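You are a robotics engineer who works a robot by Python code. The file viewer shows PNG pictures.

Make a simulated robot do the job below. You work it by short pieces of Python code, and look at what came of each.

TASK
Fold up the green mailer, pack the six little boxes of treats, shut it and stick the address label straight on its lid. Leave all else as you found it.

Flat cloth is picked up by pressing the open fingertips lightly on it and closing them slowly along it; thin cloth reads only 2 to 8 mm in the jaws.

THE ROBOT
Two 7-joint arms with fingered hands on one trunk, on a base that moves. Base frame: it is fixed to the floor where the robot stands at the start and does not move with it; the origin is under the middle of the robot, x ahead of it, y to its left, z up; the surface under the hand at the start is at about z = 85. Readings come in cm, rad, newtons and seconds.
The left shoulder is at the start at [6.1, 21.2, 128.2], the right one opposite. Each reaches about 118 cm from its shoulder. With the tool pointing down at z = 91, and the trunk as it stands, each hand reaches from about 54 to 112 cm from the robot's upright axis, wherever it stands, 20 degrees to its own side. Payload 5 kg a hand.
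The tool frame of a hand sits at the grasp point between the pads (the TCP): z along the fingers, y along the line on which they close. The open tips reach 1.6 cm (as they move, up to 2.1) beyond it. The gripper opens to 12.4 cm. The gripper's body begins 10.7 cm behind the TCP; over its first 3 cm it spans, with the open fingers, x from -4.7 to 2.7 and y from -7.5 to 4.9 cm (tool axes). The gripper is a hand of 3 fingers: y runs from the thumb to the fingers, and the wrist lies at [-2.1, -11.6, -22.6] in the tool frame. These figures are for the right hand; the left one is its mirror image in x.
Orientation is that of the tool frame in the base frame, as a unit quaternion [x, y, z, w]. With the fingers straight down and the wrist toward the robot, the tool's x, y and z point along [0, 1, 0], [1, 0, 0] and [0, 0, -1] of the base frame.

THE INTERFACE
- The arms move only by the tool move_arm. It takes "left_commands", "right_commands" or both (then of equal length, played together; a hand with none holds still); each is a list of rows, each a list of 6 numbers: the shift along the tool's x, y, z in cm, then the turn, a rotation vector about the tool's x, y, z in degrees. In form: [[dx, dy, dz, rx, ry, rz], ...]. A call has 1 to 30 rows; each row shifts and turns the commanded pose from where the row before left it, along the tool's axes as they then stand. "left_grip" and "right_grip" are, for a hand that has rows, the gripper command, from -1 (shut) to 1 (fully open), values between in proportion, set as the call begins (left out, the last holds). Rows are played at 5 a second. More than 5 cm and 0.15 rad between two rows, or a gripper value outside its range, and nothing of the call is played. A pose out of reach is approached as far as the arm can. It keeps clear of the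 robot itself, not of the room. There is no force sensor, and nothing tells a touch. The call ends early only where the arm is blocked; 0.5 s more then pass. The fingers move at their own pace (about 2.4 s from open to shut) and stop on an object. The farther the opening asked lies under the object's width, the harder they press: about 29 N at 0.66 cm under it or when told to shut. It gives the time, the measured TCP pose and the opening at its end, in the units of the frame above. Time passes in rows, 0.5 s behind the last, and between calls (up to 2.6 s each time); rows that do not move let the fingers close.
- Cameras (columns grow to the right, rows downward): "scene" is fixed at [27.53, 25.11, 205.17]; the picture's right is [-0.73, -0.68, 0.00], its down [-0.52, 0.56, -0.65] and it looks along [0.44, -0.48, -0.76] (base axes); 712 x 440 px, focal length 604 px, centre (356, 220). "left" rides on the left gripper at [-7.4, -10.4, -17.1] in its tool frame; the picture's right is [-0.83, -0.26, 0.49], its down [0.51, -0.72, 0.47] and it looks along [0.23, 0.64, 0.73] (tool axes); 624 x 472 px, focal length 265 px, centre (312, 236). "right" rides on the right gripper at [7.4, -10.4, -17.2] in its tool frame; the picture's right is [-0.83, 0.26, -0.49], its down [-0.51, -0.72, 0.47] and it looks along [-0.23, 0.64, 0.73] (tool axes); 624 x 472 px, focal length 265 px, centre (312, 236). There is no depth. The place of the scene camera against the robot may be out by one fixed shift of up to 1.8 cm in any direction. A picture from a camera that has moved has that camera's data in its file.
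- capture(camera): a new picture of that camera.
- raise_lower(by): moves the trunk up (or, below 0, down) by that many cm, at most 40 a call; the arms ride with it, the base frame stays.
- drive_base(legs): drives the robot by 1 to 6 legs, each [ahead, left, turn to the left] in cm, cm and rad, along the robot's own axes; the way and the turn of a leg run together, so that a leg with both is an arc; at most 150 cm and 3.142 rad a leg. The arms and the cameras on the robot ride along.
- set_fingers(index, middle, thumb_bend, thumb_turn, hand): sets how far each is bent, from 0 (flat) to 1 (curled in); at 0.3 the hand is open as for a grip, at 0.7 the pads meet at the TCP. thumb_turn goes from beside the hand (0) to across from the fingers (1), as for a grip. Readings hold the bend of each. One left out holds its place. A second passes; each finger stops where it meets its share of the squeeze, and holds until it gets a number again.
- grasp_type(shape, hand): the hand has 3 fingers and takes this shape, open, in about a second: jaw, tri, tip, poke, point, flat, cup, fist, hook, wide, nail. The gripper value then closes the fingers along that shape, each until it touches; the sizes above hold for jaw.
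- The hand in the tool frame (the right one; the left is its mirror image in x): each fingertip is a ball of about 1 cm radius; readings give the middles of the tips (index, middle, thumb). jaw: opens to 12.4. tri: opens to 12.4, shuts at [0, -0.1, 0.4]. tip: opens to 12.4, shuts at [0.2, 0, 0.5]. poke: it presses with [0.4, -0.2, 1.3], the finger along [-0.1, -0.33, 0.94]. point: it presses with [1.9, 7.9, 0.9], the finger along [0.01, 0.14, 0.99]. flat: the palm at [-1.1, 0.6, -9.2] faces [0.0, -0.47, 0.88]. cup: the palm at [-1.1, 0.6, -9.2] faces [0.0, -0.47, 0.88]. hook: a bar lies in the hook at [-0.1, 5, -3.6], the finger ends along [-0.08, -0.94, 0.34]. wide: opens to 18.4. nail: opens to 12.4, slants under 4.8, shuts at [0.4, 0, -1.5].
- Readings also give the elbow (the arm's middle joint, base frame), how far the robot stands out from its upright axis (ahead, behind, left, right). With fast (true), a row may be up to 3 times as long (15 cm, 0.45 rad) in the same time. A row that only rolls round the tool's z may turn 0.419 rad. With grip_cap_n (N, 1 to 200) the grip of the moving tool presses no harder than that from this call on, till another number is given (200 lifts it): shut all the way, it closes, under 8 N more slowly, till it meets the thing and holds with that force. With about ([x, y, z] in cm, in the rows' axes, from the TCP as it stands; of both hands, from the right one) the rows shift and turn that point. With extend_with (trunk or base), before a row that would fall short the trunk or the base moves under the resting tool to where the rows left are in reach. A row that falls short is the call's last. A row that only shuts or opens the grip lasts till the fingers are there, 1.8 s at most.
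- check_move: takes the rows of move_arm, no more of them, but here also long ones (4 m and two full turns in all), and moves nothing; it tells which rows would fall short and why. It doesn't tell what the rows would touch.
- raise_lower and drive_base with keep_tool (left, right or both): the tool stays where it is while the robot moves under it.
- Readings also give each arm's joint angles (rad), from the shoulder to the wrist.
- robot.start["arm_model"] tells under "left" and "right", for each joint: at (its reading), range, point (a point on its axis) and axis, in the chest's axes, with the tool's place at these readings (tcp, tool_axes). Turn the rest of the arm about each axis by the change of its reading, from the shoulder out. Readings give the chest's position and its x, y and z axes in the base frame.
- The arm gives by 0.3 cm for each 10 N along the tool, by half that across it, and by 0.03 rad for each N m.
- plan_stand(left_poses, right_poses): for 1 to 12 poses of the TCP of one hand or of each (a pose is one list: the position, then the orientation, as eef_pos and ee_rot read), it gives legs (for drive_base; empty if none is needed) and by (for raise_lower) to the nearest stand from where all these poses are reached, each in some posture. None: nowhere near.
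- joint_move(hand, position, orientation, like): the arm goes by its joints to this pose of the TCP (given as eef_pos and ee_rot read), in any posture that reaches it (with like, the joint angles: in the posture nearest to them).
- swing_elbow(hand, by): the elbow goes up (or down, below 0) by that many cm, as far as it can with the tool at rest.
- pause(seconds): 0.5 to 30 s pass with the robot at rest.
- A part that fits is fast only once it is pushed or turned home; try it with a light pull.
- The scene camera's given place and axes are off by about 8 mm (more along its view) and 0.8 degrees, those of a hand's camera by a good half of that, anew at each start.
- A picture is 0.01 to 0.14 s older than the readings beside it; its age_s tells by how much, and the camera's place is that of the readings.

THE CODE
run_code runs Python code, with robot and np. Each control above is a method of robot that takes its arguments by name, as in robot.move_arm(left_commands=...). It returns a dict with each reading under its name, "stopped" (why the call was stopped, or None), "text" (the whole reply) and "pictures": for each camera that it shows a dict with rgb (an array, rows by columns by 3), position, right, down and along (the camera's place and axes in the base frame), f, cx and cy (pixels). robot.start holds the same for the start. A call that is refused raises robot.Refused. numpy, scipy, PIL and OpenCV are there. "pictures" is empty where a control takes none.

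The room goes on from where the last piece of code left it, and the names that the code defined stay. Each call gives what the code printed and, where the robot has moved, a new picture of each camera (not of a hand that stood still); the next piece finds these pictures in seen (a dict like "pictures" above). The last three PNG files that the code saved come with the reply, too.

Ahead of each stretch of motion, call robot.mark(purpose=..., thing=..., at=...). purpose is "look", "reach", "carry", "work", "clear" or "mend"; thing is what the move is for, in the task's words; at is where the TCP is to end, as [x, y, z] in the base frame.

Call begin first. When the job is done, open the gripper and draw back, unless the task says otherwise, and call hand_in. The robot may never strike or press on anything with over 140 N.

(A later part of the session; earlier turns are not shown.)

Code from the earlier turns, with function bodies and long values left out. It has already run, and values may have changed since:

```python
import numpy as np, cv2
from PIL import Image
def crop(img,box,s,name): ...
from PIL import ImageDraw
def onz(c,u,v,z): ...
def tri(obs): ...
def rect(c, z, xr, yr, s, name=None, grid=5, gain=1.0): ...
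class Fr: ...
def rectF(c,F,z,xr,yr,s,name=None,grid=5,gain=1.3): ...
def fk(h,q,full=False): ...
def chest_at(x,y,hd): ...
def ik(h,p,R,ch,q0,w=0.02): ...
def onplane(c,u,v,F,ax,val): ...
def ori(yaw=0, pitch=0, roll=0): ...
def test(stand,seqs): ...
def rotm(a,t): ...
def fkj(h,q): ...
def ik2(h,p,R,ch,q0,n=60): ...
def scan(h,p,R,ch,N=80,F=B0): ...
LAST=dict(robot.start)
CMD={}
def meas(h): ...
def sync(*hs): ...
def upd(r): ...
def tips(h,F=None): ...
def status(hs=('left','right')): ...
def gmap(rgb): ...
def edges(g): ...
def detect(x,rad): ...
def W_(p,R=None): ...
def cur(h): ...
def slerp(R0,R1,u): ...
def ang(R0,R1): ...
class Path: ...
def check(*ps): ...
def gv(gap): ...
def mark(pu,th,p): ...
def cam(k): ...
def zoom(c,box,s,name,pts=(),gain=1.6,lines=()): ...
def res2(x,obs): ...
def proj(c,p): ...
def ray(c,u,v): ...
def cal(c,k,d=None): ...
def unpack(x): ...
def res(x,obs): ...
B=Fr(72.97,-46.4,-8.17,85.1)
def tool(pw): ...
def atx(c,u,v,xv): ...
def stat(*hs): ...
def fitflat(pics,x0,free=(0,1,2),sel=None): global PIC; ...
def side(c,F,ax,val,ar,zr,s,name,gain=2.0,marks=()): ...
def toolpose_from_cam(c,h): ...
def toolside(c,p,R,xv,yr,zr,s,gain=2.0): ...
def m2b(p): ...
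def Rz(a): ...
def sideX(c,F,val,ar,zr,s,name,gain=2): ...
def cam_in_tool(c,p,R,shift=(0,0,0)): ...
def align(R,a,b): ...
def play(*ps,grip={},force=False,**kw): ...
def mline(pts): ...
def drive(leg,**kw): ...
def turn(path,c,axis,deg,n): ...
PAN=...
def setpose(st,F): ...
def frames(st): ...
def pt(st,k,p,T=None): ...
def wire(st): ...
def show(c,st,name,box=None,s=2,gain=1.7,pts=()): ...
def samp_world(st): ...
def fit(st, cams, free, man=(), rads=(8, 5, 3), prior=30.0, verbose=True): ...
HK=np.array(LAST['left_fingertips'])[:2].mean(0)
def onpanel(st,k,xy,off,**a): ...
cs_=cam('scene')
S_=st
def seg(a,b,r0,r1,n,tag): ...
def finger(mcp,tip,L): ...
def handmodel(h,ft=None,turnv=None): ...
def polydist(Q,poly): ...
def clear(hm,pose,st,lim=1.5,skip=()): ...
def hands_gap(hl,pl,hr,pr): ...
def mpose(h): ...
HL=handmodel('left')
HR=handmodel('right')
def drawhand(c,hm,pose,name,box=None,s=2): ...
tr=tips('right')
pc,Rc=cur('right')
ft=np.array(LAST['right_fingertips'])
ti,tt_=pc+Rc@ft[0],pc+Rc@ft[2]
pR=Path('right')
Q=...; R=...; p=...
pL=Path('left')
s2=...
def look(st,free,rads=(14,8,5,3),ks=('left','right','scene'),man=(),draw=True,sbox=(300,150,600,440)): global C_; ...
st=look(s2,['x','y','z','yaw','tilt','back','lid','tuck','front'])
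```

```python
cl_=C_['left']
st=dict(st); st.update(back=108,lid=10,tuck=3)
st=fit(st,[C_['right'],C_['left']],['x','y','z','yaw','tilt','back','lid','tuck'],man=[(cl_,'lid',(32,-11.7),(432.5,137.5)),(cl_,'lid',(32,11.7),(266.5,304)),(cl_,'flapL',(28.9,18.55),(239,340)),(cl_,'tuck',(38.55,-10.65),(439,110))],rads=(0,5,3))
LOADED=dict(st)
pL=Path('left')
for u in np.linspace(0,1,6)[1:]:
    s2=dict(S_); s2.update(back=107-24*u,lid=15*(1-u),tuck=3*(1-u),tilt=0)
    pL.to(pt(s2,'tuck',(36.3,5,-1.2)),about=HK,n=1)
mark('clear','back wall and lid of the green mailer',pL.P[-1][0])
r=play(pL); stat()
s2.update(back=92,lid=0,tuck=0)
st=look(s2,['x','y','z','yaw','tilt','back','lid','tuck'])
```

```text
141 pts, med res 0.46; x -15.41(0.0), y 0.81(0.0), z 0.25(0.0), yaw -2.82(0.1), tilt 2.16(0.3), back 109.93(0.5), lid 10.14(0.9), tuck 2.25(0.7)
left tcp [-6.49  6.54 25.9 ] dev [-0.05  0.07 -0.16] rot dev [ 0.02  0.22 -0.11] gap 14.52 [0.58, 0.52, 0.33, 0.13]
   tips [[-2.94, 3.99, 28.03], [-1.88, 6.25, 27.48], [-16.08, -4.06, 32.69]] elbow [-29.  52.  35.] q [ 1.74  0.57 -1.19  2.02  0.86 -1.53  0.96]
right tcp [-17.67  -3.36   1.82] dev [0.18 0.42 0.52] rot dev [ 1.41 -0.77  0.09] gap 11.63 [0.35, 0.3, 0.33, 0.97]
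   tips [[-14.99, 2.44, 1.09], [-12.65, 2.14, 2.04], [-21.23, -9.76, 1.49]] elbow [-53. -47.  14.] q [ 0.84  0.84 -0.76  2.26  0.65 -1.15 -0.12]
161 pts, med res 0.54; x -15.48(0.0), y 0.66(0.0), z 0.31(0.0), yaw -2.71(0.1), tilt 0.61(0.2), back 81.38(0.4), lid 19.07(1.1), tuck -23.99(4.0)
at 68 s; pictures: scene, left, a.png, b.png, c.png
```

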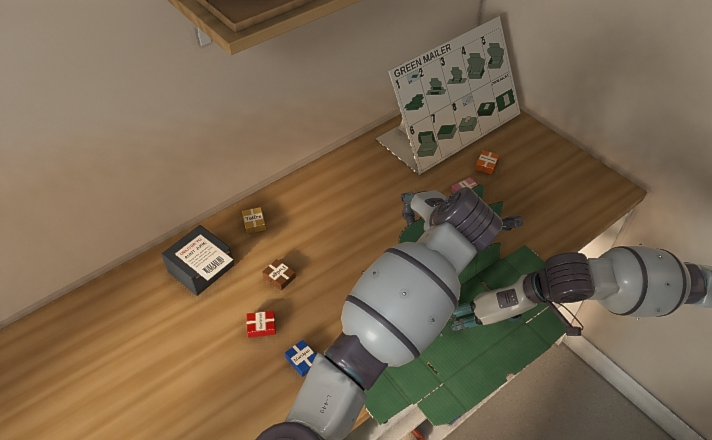

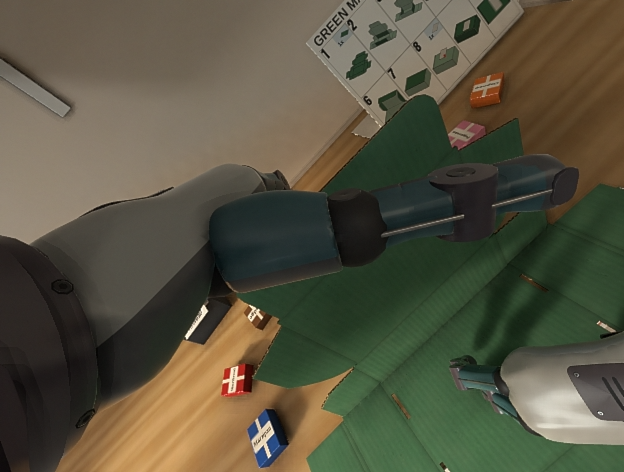

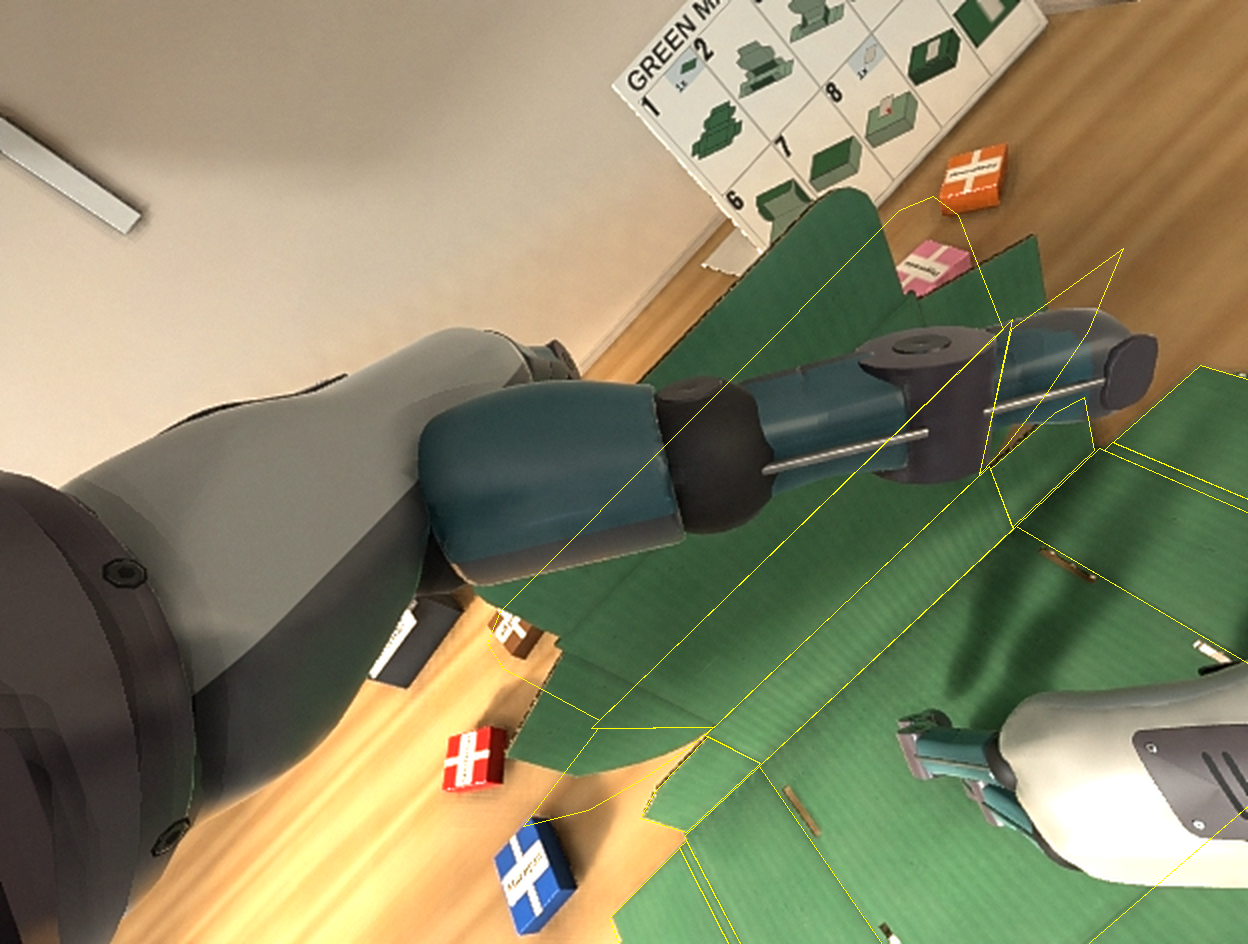

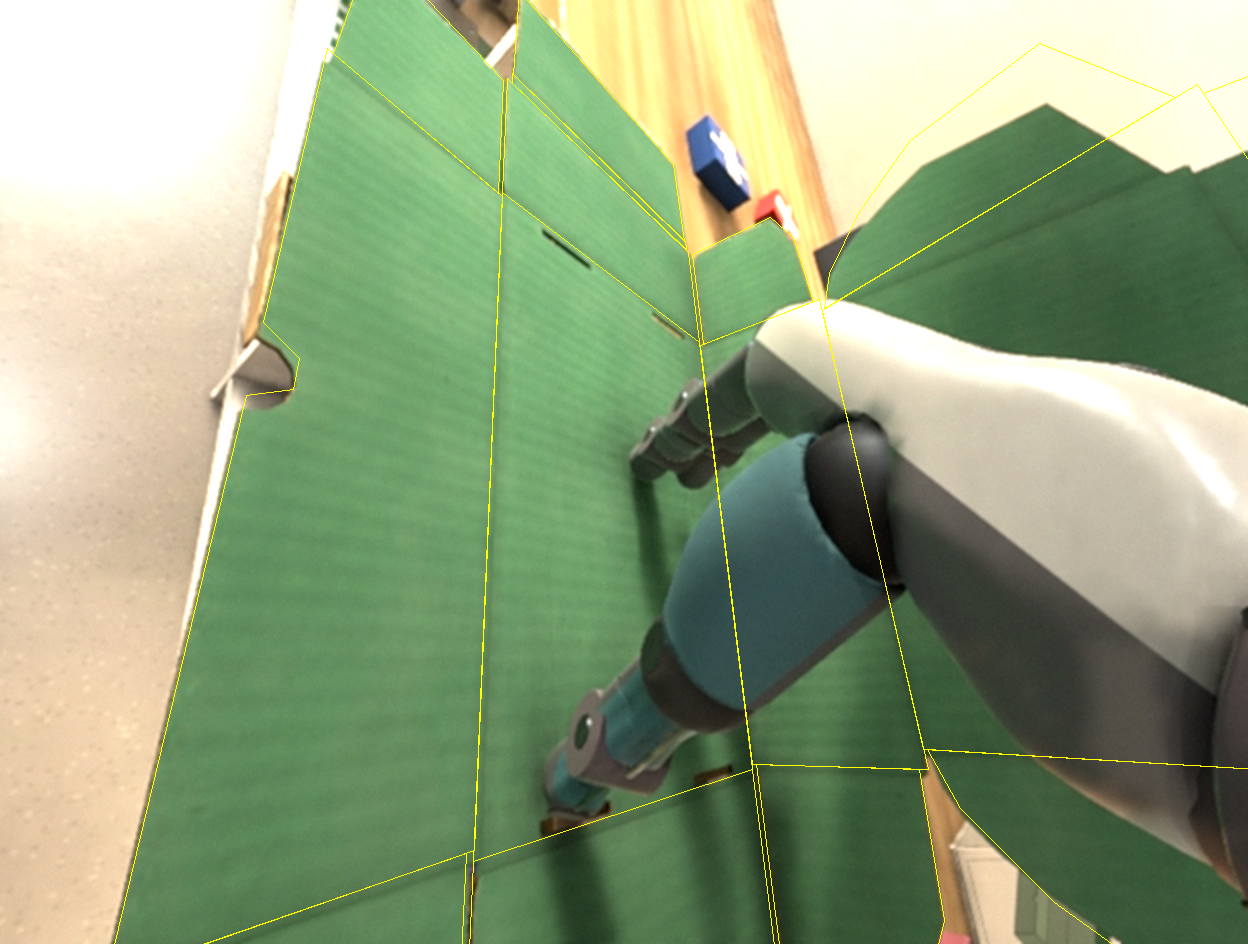

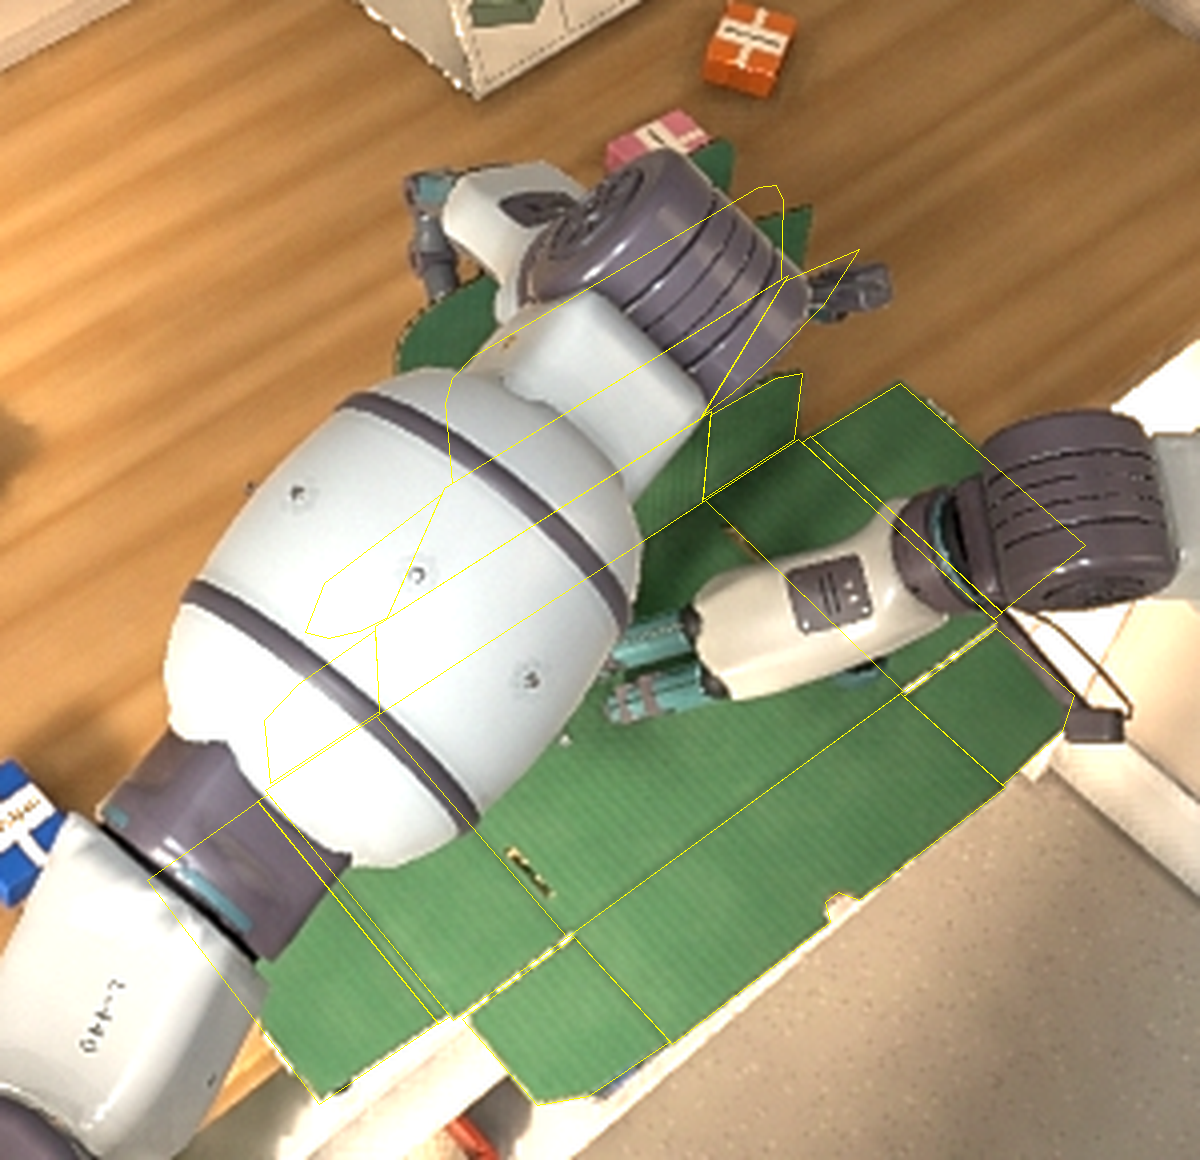

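```python
st.update(back=81,lid=3,tuck=1)
st=fit(st,list(C_.values()),['x','y','z','yaw','tilt','back','lid','tuck','front'],rads=(10,6,3))
print(clear(HL,mpose('left'),st))
show(C_['left'],st,'a.png')
zoom(C_['left'],(300,0,540,170),6,'b.png')
```

```text
211 pts, med res 0.52; x -15.40(0.0), y 0.62(0.0), z 0.29(0.0), yaw -2.74(0.0), tilt -0.35(0.2), back 82.14(0.5), lid 2.88(0.7), tuck 4.84(0.9), front -0.38(1.0)
tuck/indexT 0.4 tuck/index3 1.3 tuck/middleT 1.4
at 68 s; pictures: a.png, b.png
```

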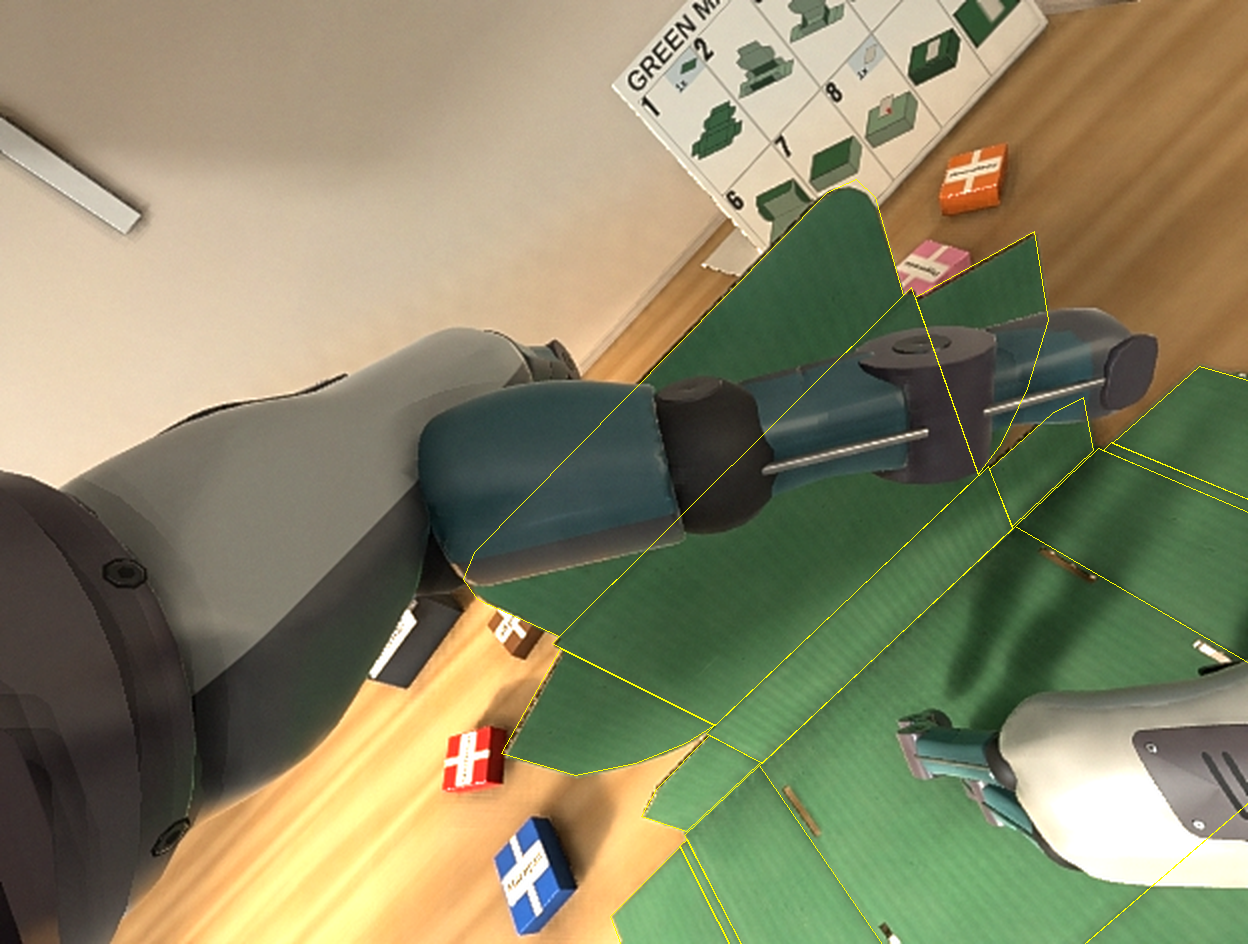

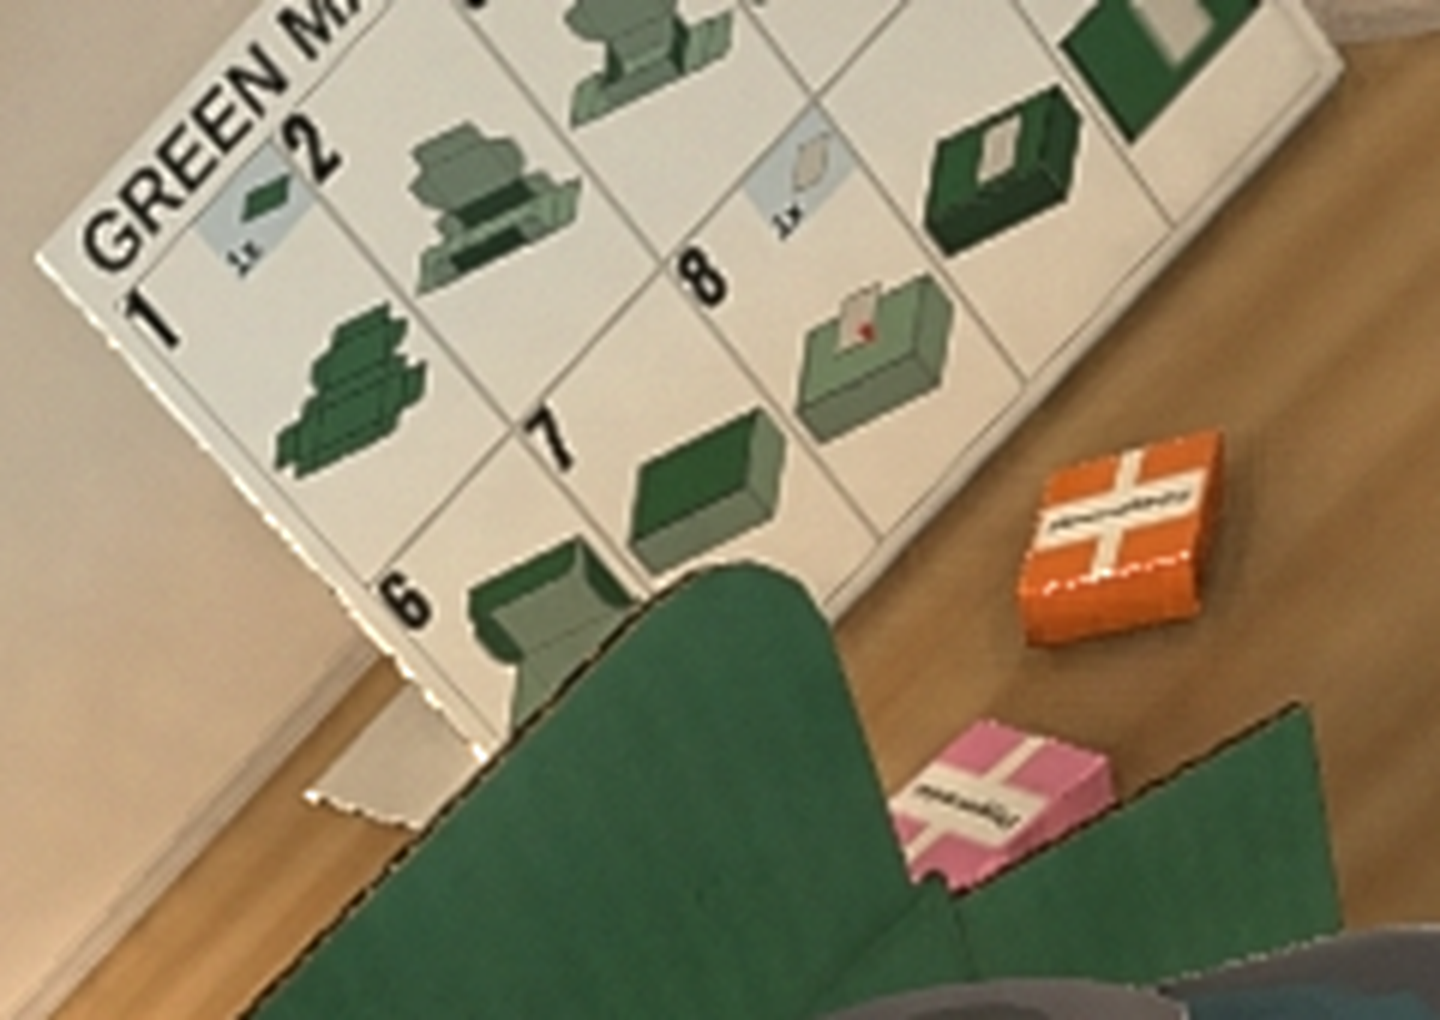

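```python
S_=st
pL=Path('left').to([-2.5,25,23],ori(-55,12,0),about=HK,via=[[3,8,29.5],[1,20,28]],v=3.6)
for p in pL.P[1:]:
    s2=dict(S_); s2.update(back=76,lid=1,tuck=2); print(clear(HL,p,S_,1.0),'|',clear(HL,p,s2,1.0))
mark('clear','back wall and lid of the green mailer',pL.P[-1][0])
r=play(pL); stat('left')
st=dict(S_); st.update(back=78,lid=1,tuck=2)
st=look(st,['x','y','z','yaw','tilt','back','lid','tuck'],rads=(20,12,6,3))
```

```text
| tuck/index3 -0.8 tuck/indexT -0.5 tuck/middleT -0.4 tuck/index2 0.0 tuck/middle3 0.4
 | tuck/indexT -0.9 tuck/index3 -0.1 tuck/index2 0.6 tuck/middleT 0.6
 | tuck/index3 0.4 tuck/indexT 0.6 tuck/index2 0.7
 | 
 | 
 | 
 | 
left tcp [-5.05 28.2  20.65] dev [-0.2   0.01  0.14] rot dev [-0.47 -0.5   0.31] gap 14.51 [0.58, 0.52, 0.33, 0.13]
   tips [[-3.8, 24.57, 23.53], [-1.57, 25.58, 22.84], [-19.35, 26.17, 27.14]] elbow [-46.  70.  33.] q [ 1.49  1.06 -1.02  1.91  1.57 -0.91 -0.24]
213 pts, med res 0.50; x -15.35(0.0), y 0.63(0.0), z 0.23(0.0), yaw -2.79(0.0), tilt 0.62(0.2), back 43.63(0.7), lid 45.06(1.3), tuck -16.70(4.9)
at 72 s; pictures: scene, left, a.png, b.png, c.png
```

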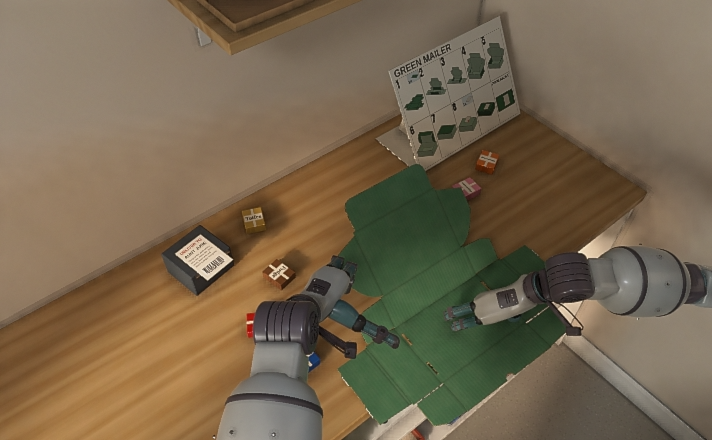

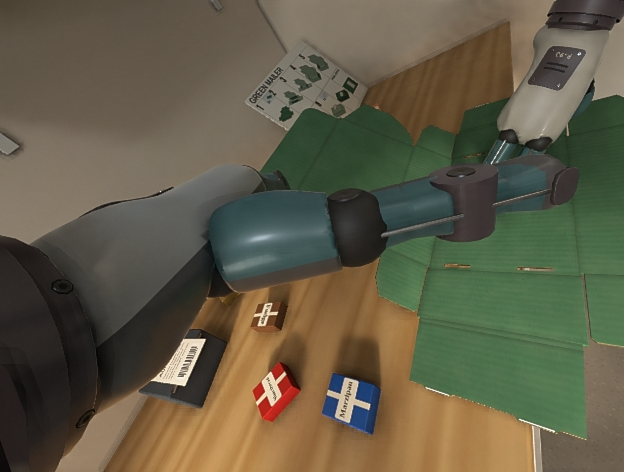

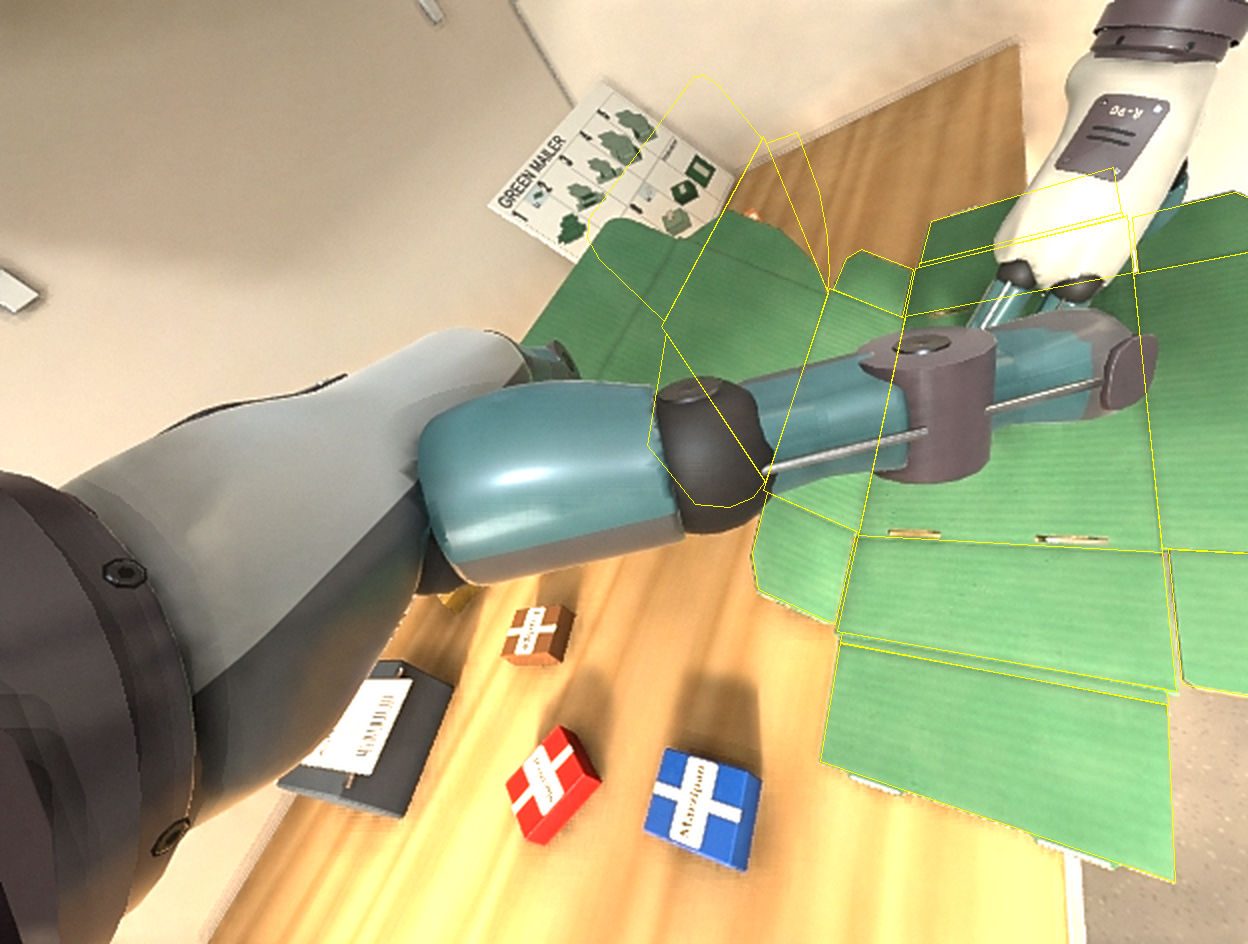

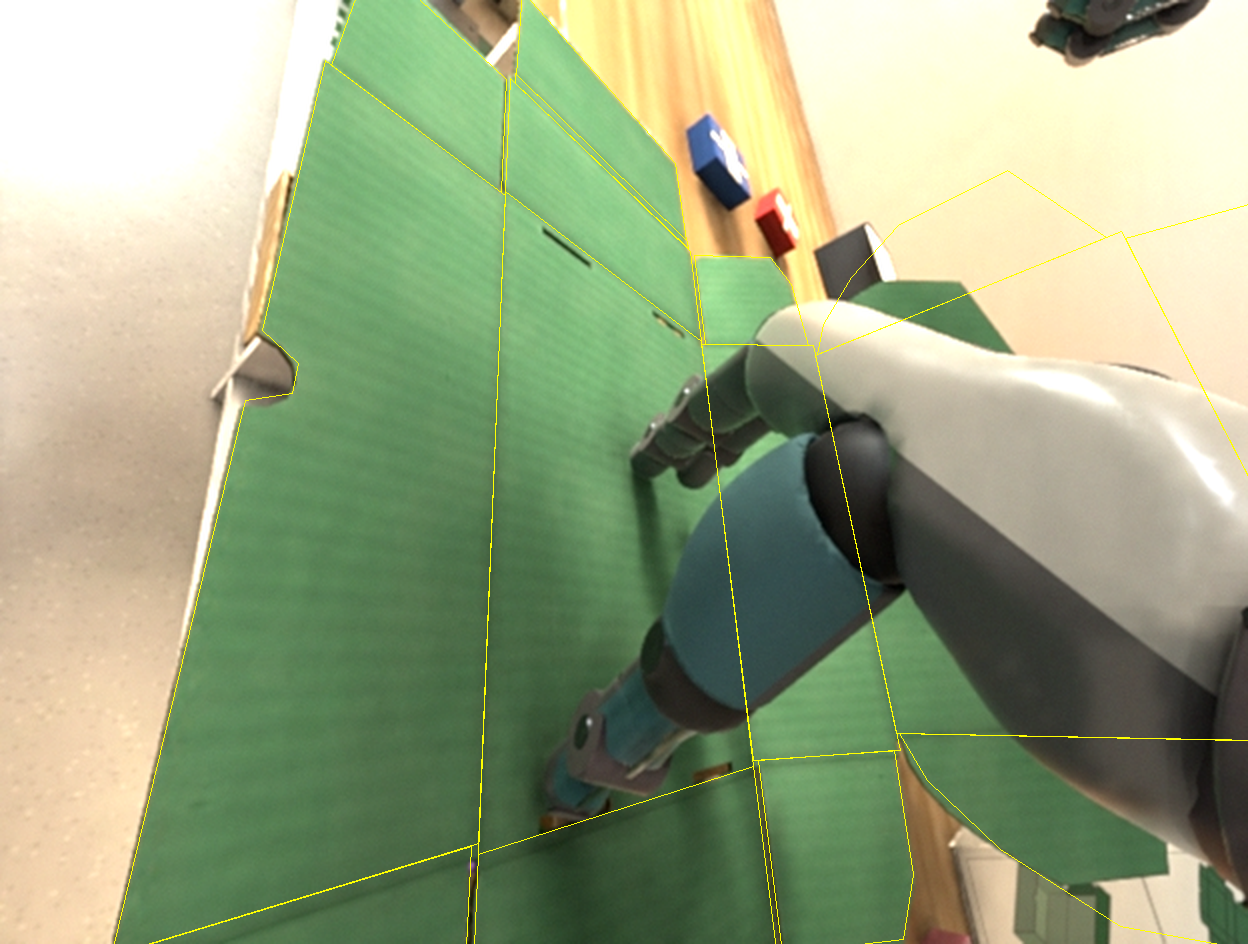

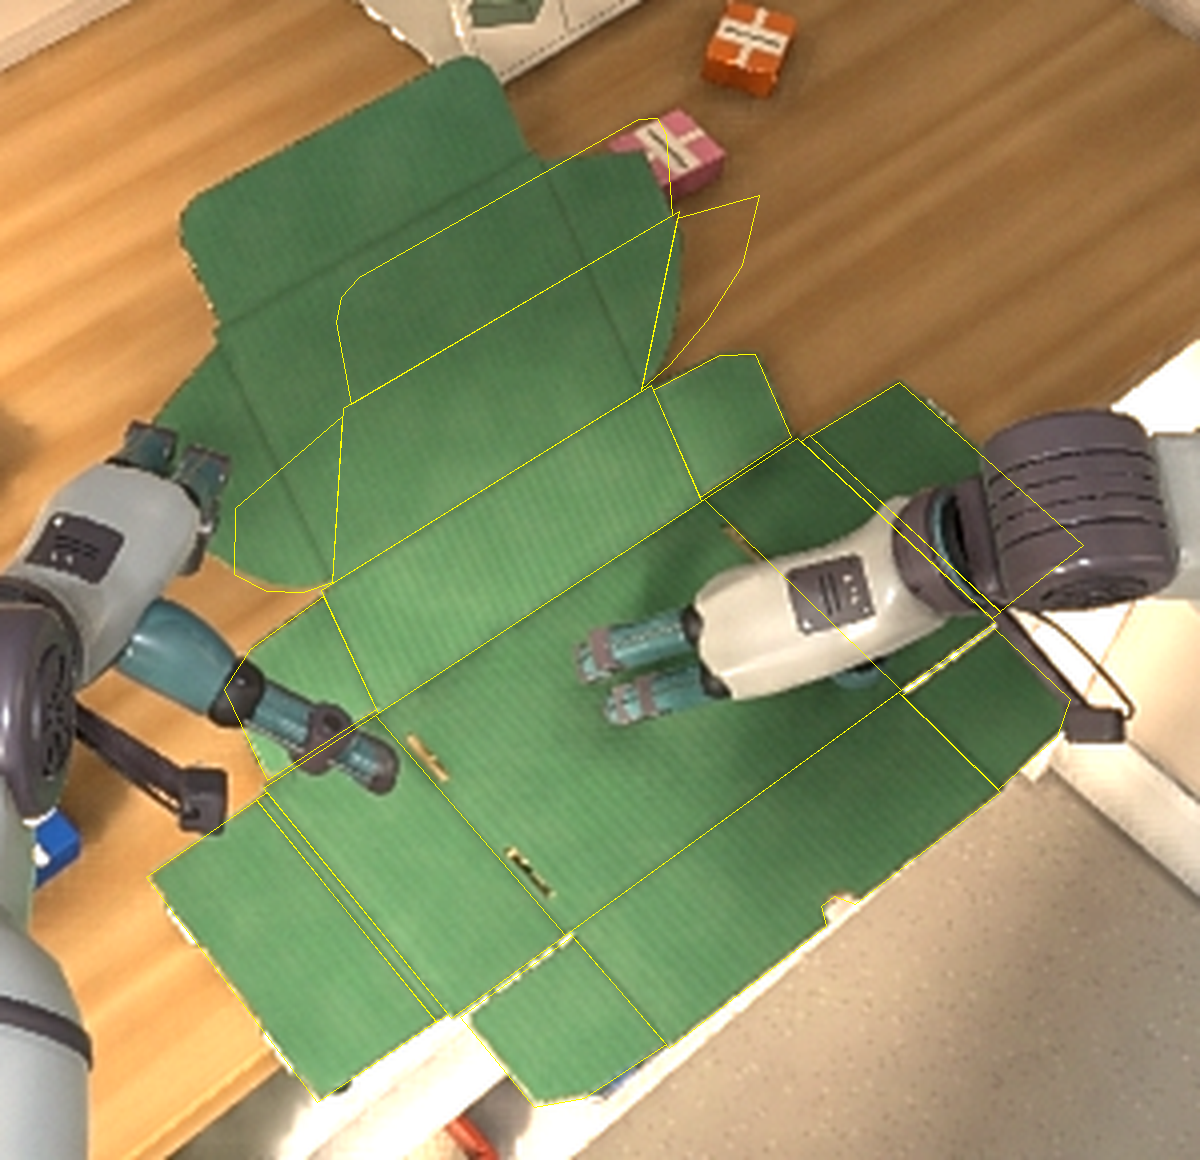

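```python
st.update(back=44,lid=0,tuck=1)
S_=fit(st,list(C_.values()),['x','y','z','yaw','tilt','back','lid','tuck','flapL','front'],rads=(10,6,3))
mark('reach','back wall and lid of the green mailer',cur('left')[0])
upd(robot.set_fingers(index=0.3,middle=0.3,thumb_bend=0.68,thumb_turn=1.0,hand='left')); print(LAST['left_fingertips'],LAST['left_bend'])
HL=handmodel('left'); FT=np.array(LAST['left_fingertips'])
S2=fit(S_,[cam(k) for k in('left','right','scene')],['x','y','z','yaw','tilt','back','lid','tuck','flapL','front'],rads=(6,3))
```

```text
283 pts, med res 0.44; x -15.36(0.0), y 0.62(0.0), z 0.23(0.0), yaw -2.81(0.0), tilt 0.42(0.2), back 43.66(0.8), lid -0.75(1.2), tuck 2.24(1.5), flapL -0.21(1.0), front -0.40(1.1)
[[-0.92, 2.27, -0.67], [1.43, 5.9, 0.19], [-9.88, -0.43, -3.77]] [0.7, 0.39, 0.73, 0.17]
285 pts, med res 0.38; x -15.43(0.0), y 0.64(0.0), z 0.26(0.0), yaw -2.72(0.0), tilt 0.35(0.2), back 44.14(0.8), lid -1.15(1.1), tuck 1.16(1.4), flapL -1.41(1.0), front 1.10(1.0)
at 76 s; pictures: scene, left
```

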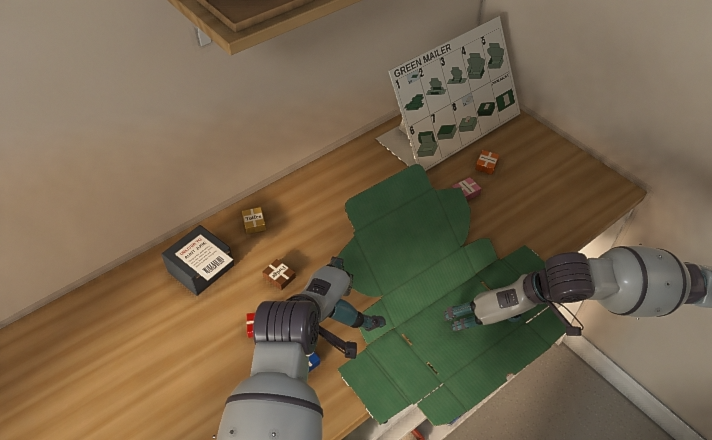

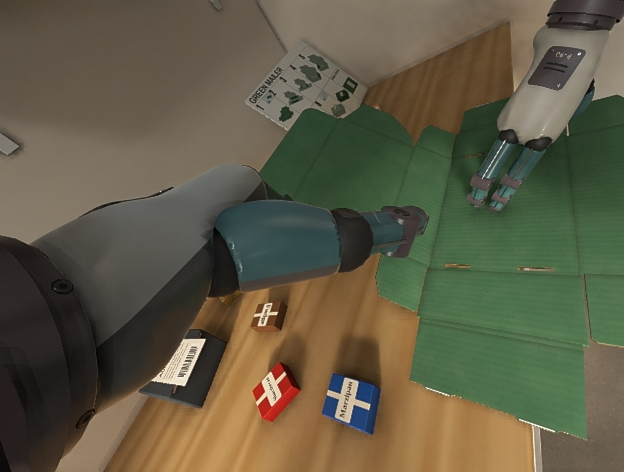

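```python
r=upd(robot.capture(camera='left')); print(r['text'][:700])
```

```text
taken
at 78 s; pictures: none, as the robot has not moved
```

```python
import re,json
def ftnow(h):
    t=robot.check_move(**{h+'_commands':[[0.]*6]})['text']
    a=np.array(json.loads(re.search(h+r' fingertips at the last pose.*?: (\[\[.*?\]\])',t).group(1))); p,R=meas(h); return (a-p)@R
print(ftnow('left')); print(ftnow('right'),LAST['right_fingertips'])
```

```text
[[-0.69  7.19  0.42]
 [ 1.72  7.27  0.55]
 [-8.22 -2.48 -1.7 ]]
[[ 1.02  6.21  1.24]
 [-1.4   7.07  1.2 ]
 [ 0.06 -7.41  0.52]] [[0.81, 6.33, 0.54], [-1.59, 7.26, 0.5], [0.02, -7.33, 0.2]]
at 81 s; pictures: scene, left
```

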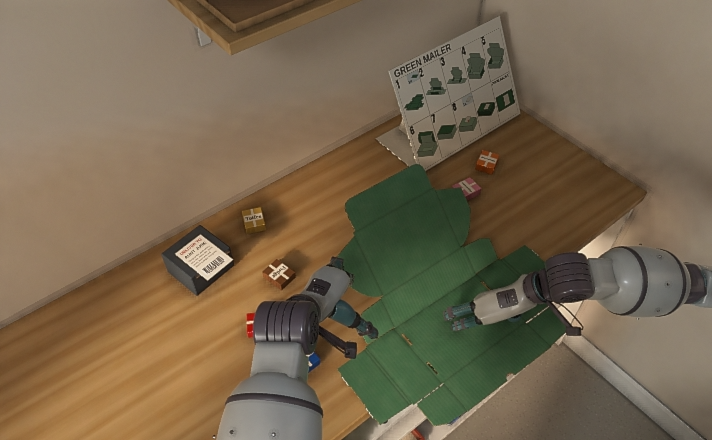

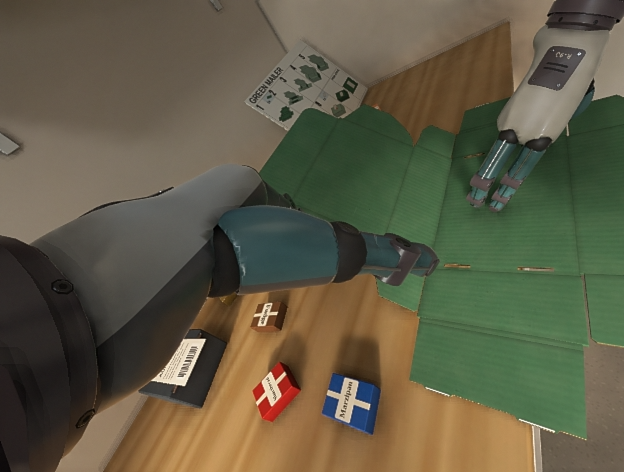

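```python
print(ftnow('left'))
r=upd(robot.pause(seconds=0.5)); print(LAST['left_fingertips'],LAST['left_bend'],LAST['left_shape'])
```

```text
[[-0.69  7.19  0.42]
 [ 1.72  7.27  0.55]
 [-5.45 -2.28 -0.22]]
[[-0.87, 7.05, 0.37], [1.64, 7.13, 0.49], [-0.86, -1.52, 0.42]] [0.31, 0.3, 0.44, 0.97] fingers
at 84 s; pictures: scene, left
```

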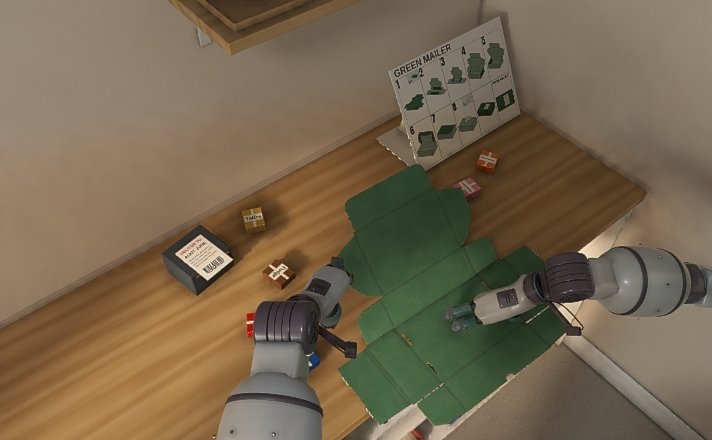

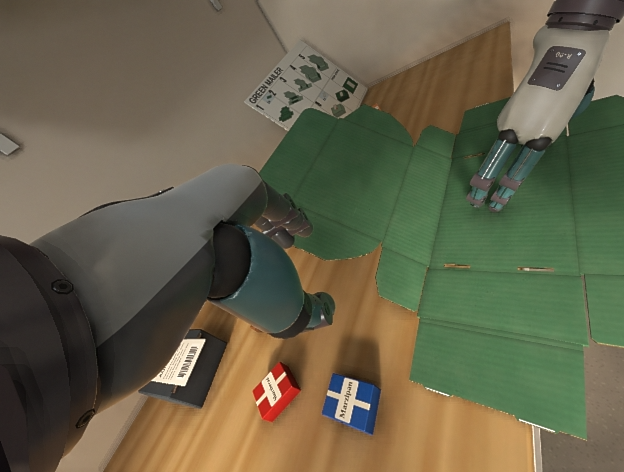

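```python
HL=handmodel('left'); HR=handmodel('right'); FT=np.array(LAST['left_fingertips']); FR=np.array(LAST['right_fingertips'])
def truecmd(h,apply=True):
    t=robot.check_move(**{h+'_commands':[[0.]*6]})['text']
    a=np.array(json.loads(re.search(h+r' fingertips at the last pose.*?: (\[\[.*?\]\])',t).group(1)))
    p,R=CMD[h]; d=(a-(np.array(LAST[h+'_fingertips'])@R.T+p)); print(h,'cmd offset',d.mean(0)@B.R,'spread',d.std(0))
    if apply: CMD[h]=(p+d.mean(0),R)
truecmd('left'); truecmd('right')
def mori(y=0,p=0,r=0): return Rz(S_['yaw'])@ori(y,p,r)
def mp(x,y,z): return Rz(S_['yaw'])@np.array([x,y,0.])+[S_['x'],S_['y'],z]
def tom(p): return (np.asarray(p,float)-[S_['x'],S_['y'],0])@Rz(S_['yaw'])
def chest(): return np.array(LAST['chest position']),np.array(LAST['chest axes']).T
def arms(path):
    q=np.array(LAST[path.h+'_joint angles']); out=[]
    for p,R in path.P:
        q,e,pts,m=ik2(path.h,B.w(p),B.R@R,chest(),q); out.append((B.l(pts[3]),B.l(pts[5]),q,e,m))
    return out
def forearm(a):
    el,wr=a[0],a[1]; u=(el-wr)/np.linalg.norm(el-wr); d=np.array([7,14,19,24,33,44]); r=np.array([5.5,7.8,8.7,8.2,6.2,7.5])
    return wr+d[:,None]*u,r,['fore']*5+['elbow']
I3=(np.zeros(3),np.eye(3))
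def audit(path,hm,sts,lim=1.0,skip=(),other=None,every=1):
    A=arms(path)
    for i in range(0,len(path.P),every):
        s=sts[min(i,len(sts)-1)]; C=hm[0]@path.P[i][1].T+path.P[i][0]; fa=forearm(A[i])
        CC=np.vstack([C,fa[0]]); rr=np.r_[hm[1],fa[1]]; tg=hm[2]+fa[2]
        dx=-17.8-CC[:,0]; dt=np.where(dx>0,np.where(CC[:,2]>0,np.hypot(dx,CC[:,2]),dx),CC[:,2])-rr; j=dt.argmin()
        o='' if other is None else hands_gap((CC,rr,tg),I3,other[0],other[1].P[min(i,len(other[1]))])
        print(i,'el',A[i][0].round(0),'m%.2f'%A[i][4],'ERR' if A[i][3]>3e-3 else '','tab %s %.1f'%(tg[j],dt[j]) if dt[j]<2 else '',o if o and o[0]<4 else '',clear((CC,rr,tg),I3,s,lim,skip))
pR=Path('right').to(mp(2.6,-24.3,2.2),mori(88,-2.5,0),about=FR[0],via=[mp(0.5,1,4.5),mp(2.6,-24.3,5)],v=3.2).to(mp(2.6,-24.3,0.6),about=FR[0],n=3)
audit(pR,HR,[S_],0.5,every=2)
def with_(**a): s=dict(S_); s.update(tilt=0,z=0.1); s.update(a); return s
pL=Path('left').to(pt(S_,'lid',(26.5,22.5,-2.6)),mori(-88,48),about=FT[0],v=3,via=[mp(16,27,17)]).to(pt(S_,'lid',(26.5,16.3,-2.4)),about=FT[0],n=3)
audit(pL,HL,[S_],1.5)
pL2=Path('left',pL.P[-1]); sts=[S_]
TH_=[50,58,66,74,82,90,98,106,114,122,130,138,145,152,158,163,167]
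for a in TH_:
    y=np.interp(a,[44,90,100,140],[16.3,15,14,7]); xf=np.interp(a,[44,105,160],[26.5,26.5,18.5]); pi=np.interp(a,[44,100,160],[48,35,0])
    s=with_(back=a,lid=np.interp(a,[50,110,160],[0,8,3])); sts.append(s)
    pL2.to(pt(s,'lid',(xf,y,-1.1)),mori(-88,pi,np.interp(a,[44,100,130],[0,-8,0])),about=FT[0],n=1)
audit(pL2,HL,sts,0.8)
for s in sts[::2]: print(clear(HR,pR.P[-1],s,2.0,skip=('innerR','spineR','sideR')))
```

```text
left cmd offset [0.28 0.03 0.03] spread [0.38 0.12 0.06]
right cmd offset [0.01 0.12 0.09] spread [0.04 0.03 0.03]
0 el [-53. -46.  14.] m0.26  tab indexT -0.5  base/indexT -0.8 base/thumbT -0.1 base/middleT 0.1 base/index3 0.2
2 el [-54. -50.  19.] m0.32    
4 el [-55. -53.  23.] m0.42    
6 el [-56. -54.  25.] m0.56    
8 el [-55. -55.  26.] m0.73    
10 el [-55. -54.  25.] m0.66  tab middleT 0.7  innerR/indexT 0.3 innerR/middleT 0.3
12 el [-55. -54.  25.] m0.67  tab middleT -0.4  innerR/indexT -0.7 innerR/middleT -0.7 innerR/index3 0.3 innerR/middle3 0.4
0 el [-46.  70.  33.] m0.62    
1 el [-47.  70.  31.] m0.73    
2 el [-46.  69.  29.] m0.85    
3 el [-45.  66.  26.] m0.75    
4 el [-42.  63.  23.] m0.64    
5 el [-39.  59.  21.] m0.57    
6 el [-36.  55.  21.] m0.52    
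7 el [-31.  47.  23.] m0.41    
8 el [-31.  47.  22.] m0.46    
9 el [-31.  47.  21.] m0.50    flapL/index2 0.7 flapL/index3 0.7 flapL/indexT 1.4
10 el [-32.  47.  20.] m0.50    flapL/index2 -0.4 flapL/index3 0.1 flapL/index1 0.6 flapL/indexT 1.3 flapL/middle2 1.5
0 el [-32.  47.  21.] m0.50    flapL/index2 -0.4 flapL/index3 0.1 flapL/index1 0.6
1 el [-34.  51.  20.] m0.50    flapL/index2 -1.1 flapL/index3 -1.1 flapL/indexT 0.0 flapL/middle2 0.7 flapL/index1 0.8
2 el [-35.  53.  20.] m0.51    flapL/index2 -0.9 flapL/index3 -0.9 flapL/indexT 0.0 flapL/index1 0.3
3 el [-37.  55.  20.] m0.52    flapL/index2 -1.0 flapL/index3 -0.6 flapL/index1 -0.0 flapL/indexT 0.0
4 el [-38.  58.  21.] m0.52    flapL/index2 -0.6 flapL/index3 -0.4 flapL/index1 0.0 flapL/indexT 0.0
5 el [-39.  59.  21.] m0.53    flapL/index2 -0.1 flapL/index3 -0.1 flapL/indexT 0.0 flapL/index1 0.4
6 el [-41.  61.  22.] m0.55    flapL/indexT 0.0 flapL/index3 0.1 flapL/index2 0.3
7 el [-42.  63.  22.] m0.56    flapL/indexT 0.0 flapL/index3 0.3 flapL/index2 0.6
8 el [-43.  64.  23.] m0.63    flapL/indexT 0.0 flapL/index3 0.4 lid/indexT 0.6
9 el [-44.  65.  24.] m0.73    flapL/indexT 0.0 lid/indexT 0.0 flapL/thumbT 0.4 flapL/index3 0.5 lid/index3 0.6
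10 el [-44.  65.  24.] m0.68    flapL/thumb3 -0.0 lid/indexT 0.0 flapL/thumbT 0.1 lid/index3 0.6
11 el [-44.  65.  25.] m0.62    flapL/thumb3 -0.9 flapL/thumbT -0.1 lid/indexT 0.0 flapL/thumb2 0.3 lid/index3 0.7
12 el [-42.  65.  25.] m0.60    flapL/thumb3 -0.6 flapL/thumbT -0.5 lid/indexT 0.0 flapL/thumb2 0.6
13 el [-41.  64.  25.] m0.60    flapL/thumbT -0.9 flapL/thumb3 -0.0 lid/indexT 0.0
14 el [-40.  63.  26.] m0.60    flapL/thumbT -0.8 lid/indexT 0.0 flapL/thumb3 0.6
15 el [-39.  62.  26.] m0.61    flapL/thumbT -0.3 lid/indexT 0.0 back/middleT 0.7 lid/middleT 0.7
16 el [-39.  62.  26.] m0.61    flapL/thumbT -0.2 lid/indexT 0.0 back/middleT 0.5 lid/middleT 0.5
17 el [-40.  62.  26.] m0.61    flapL/thumbT -0.1 lid/indexT 0.0 back/middleT 0.3 lid/middleT 0.3






earBR/middle2 2.0 earBR/middle3 2.0
at 86 s; pictures: scene
```

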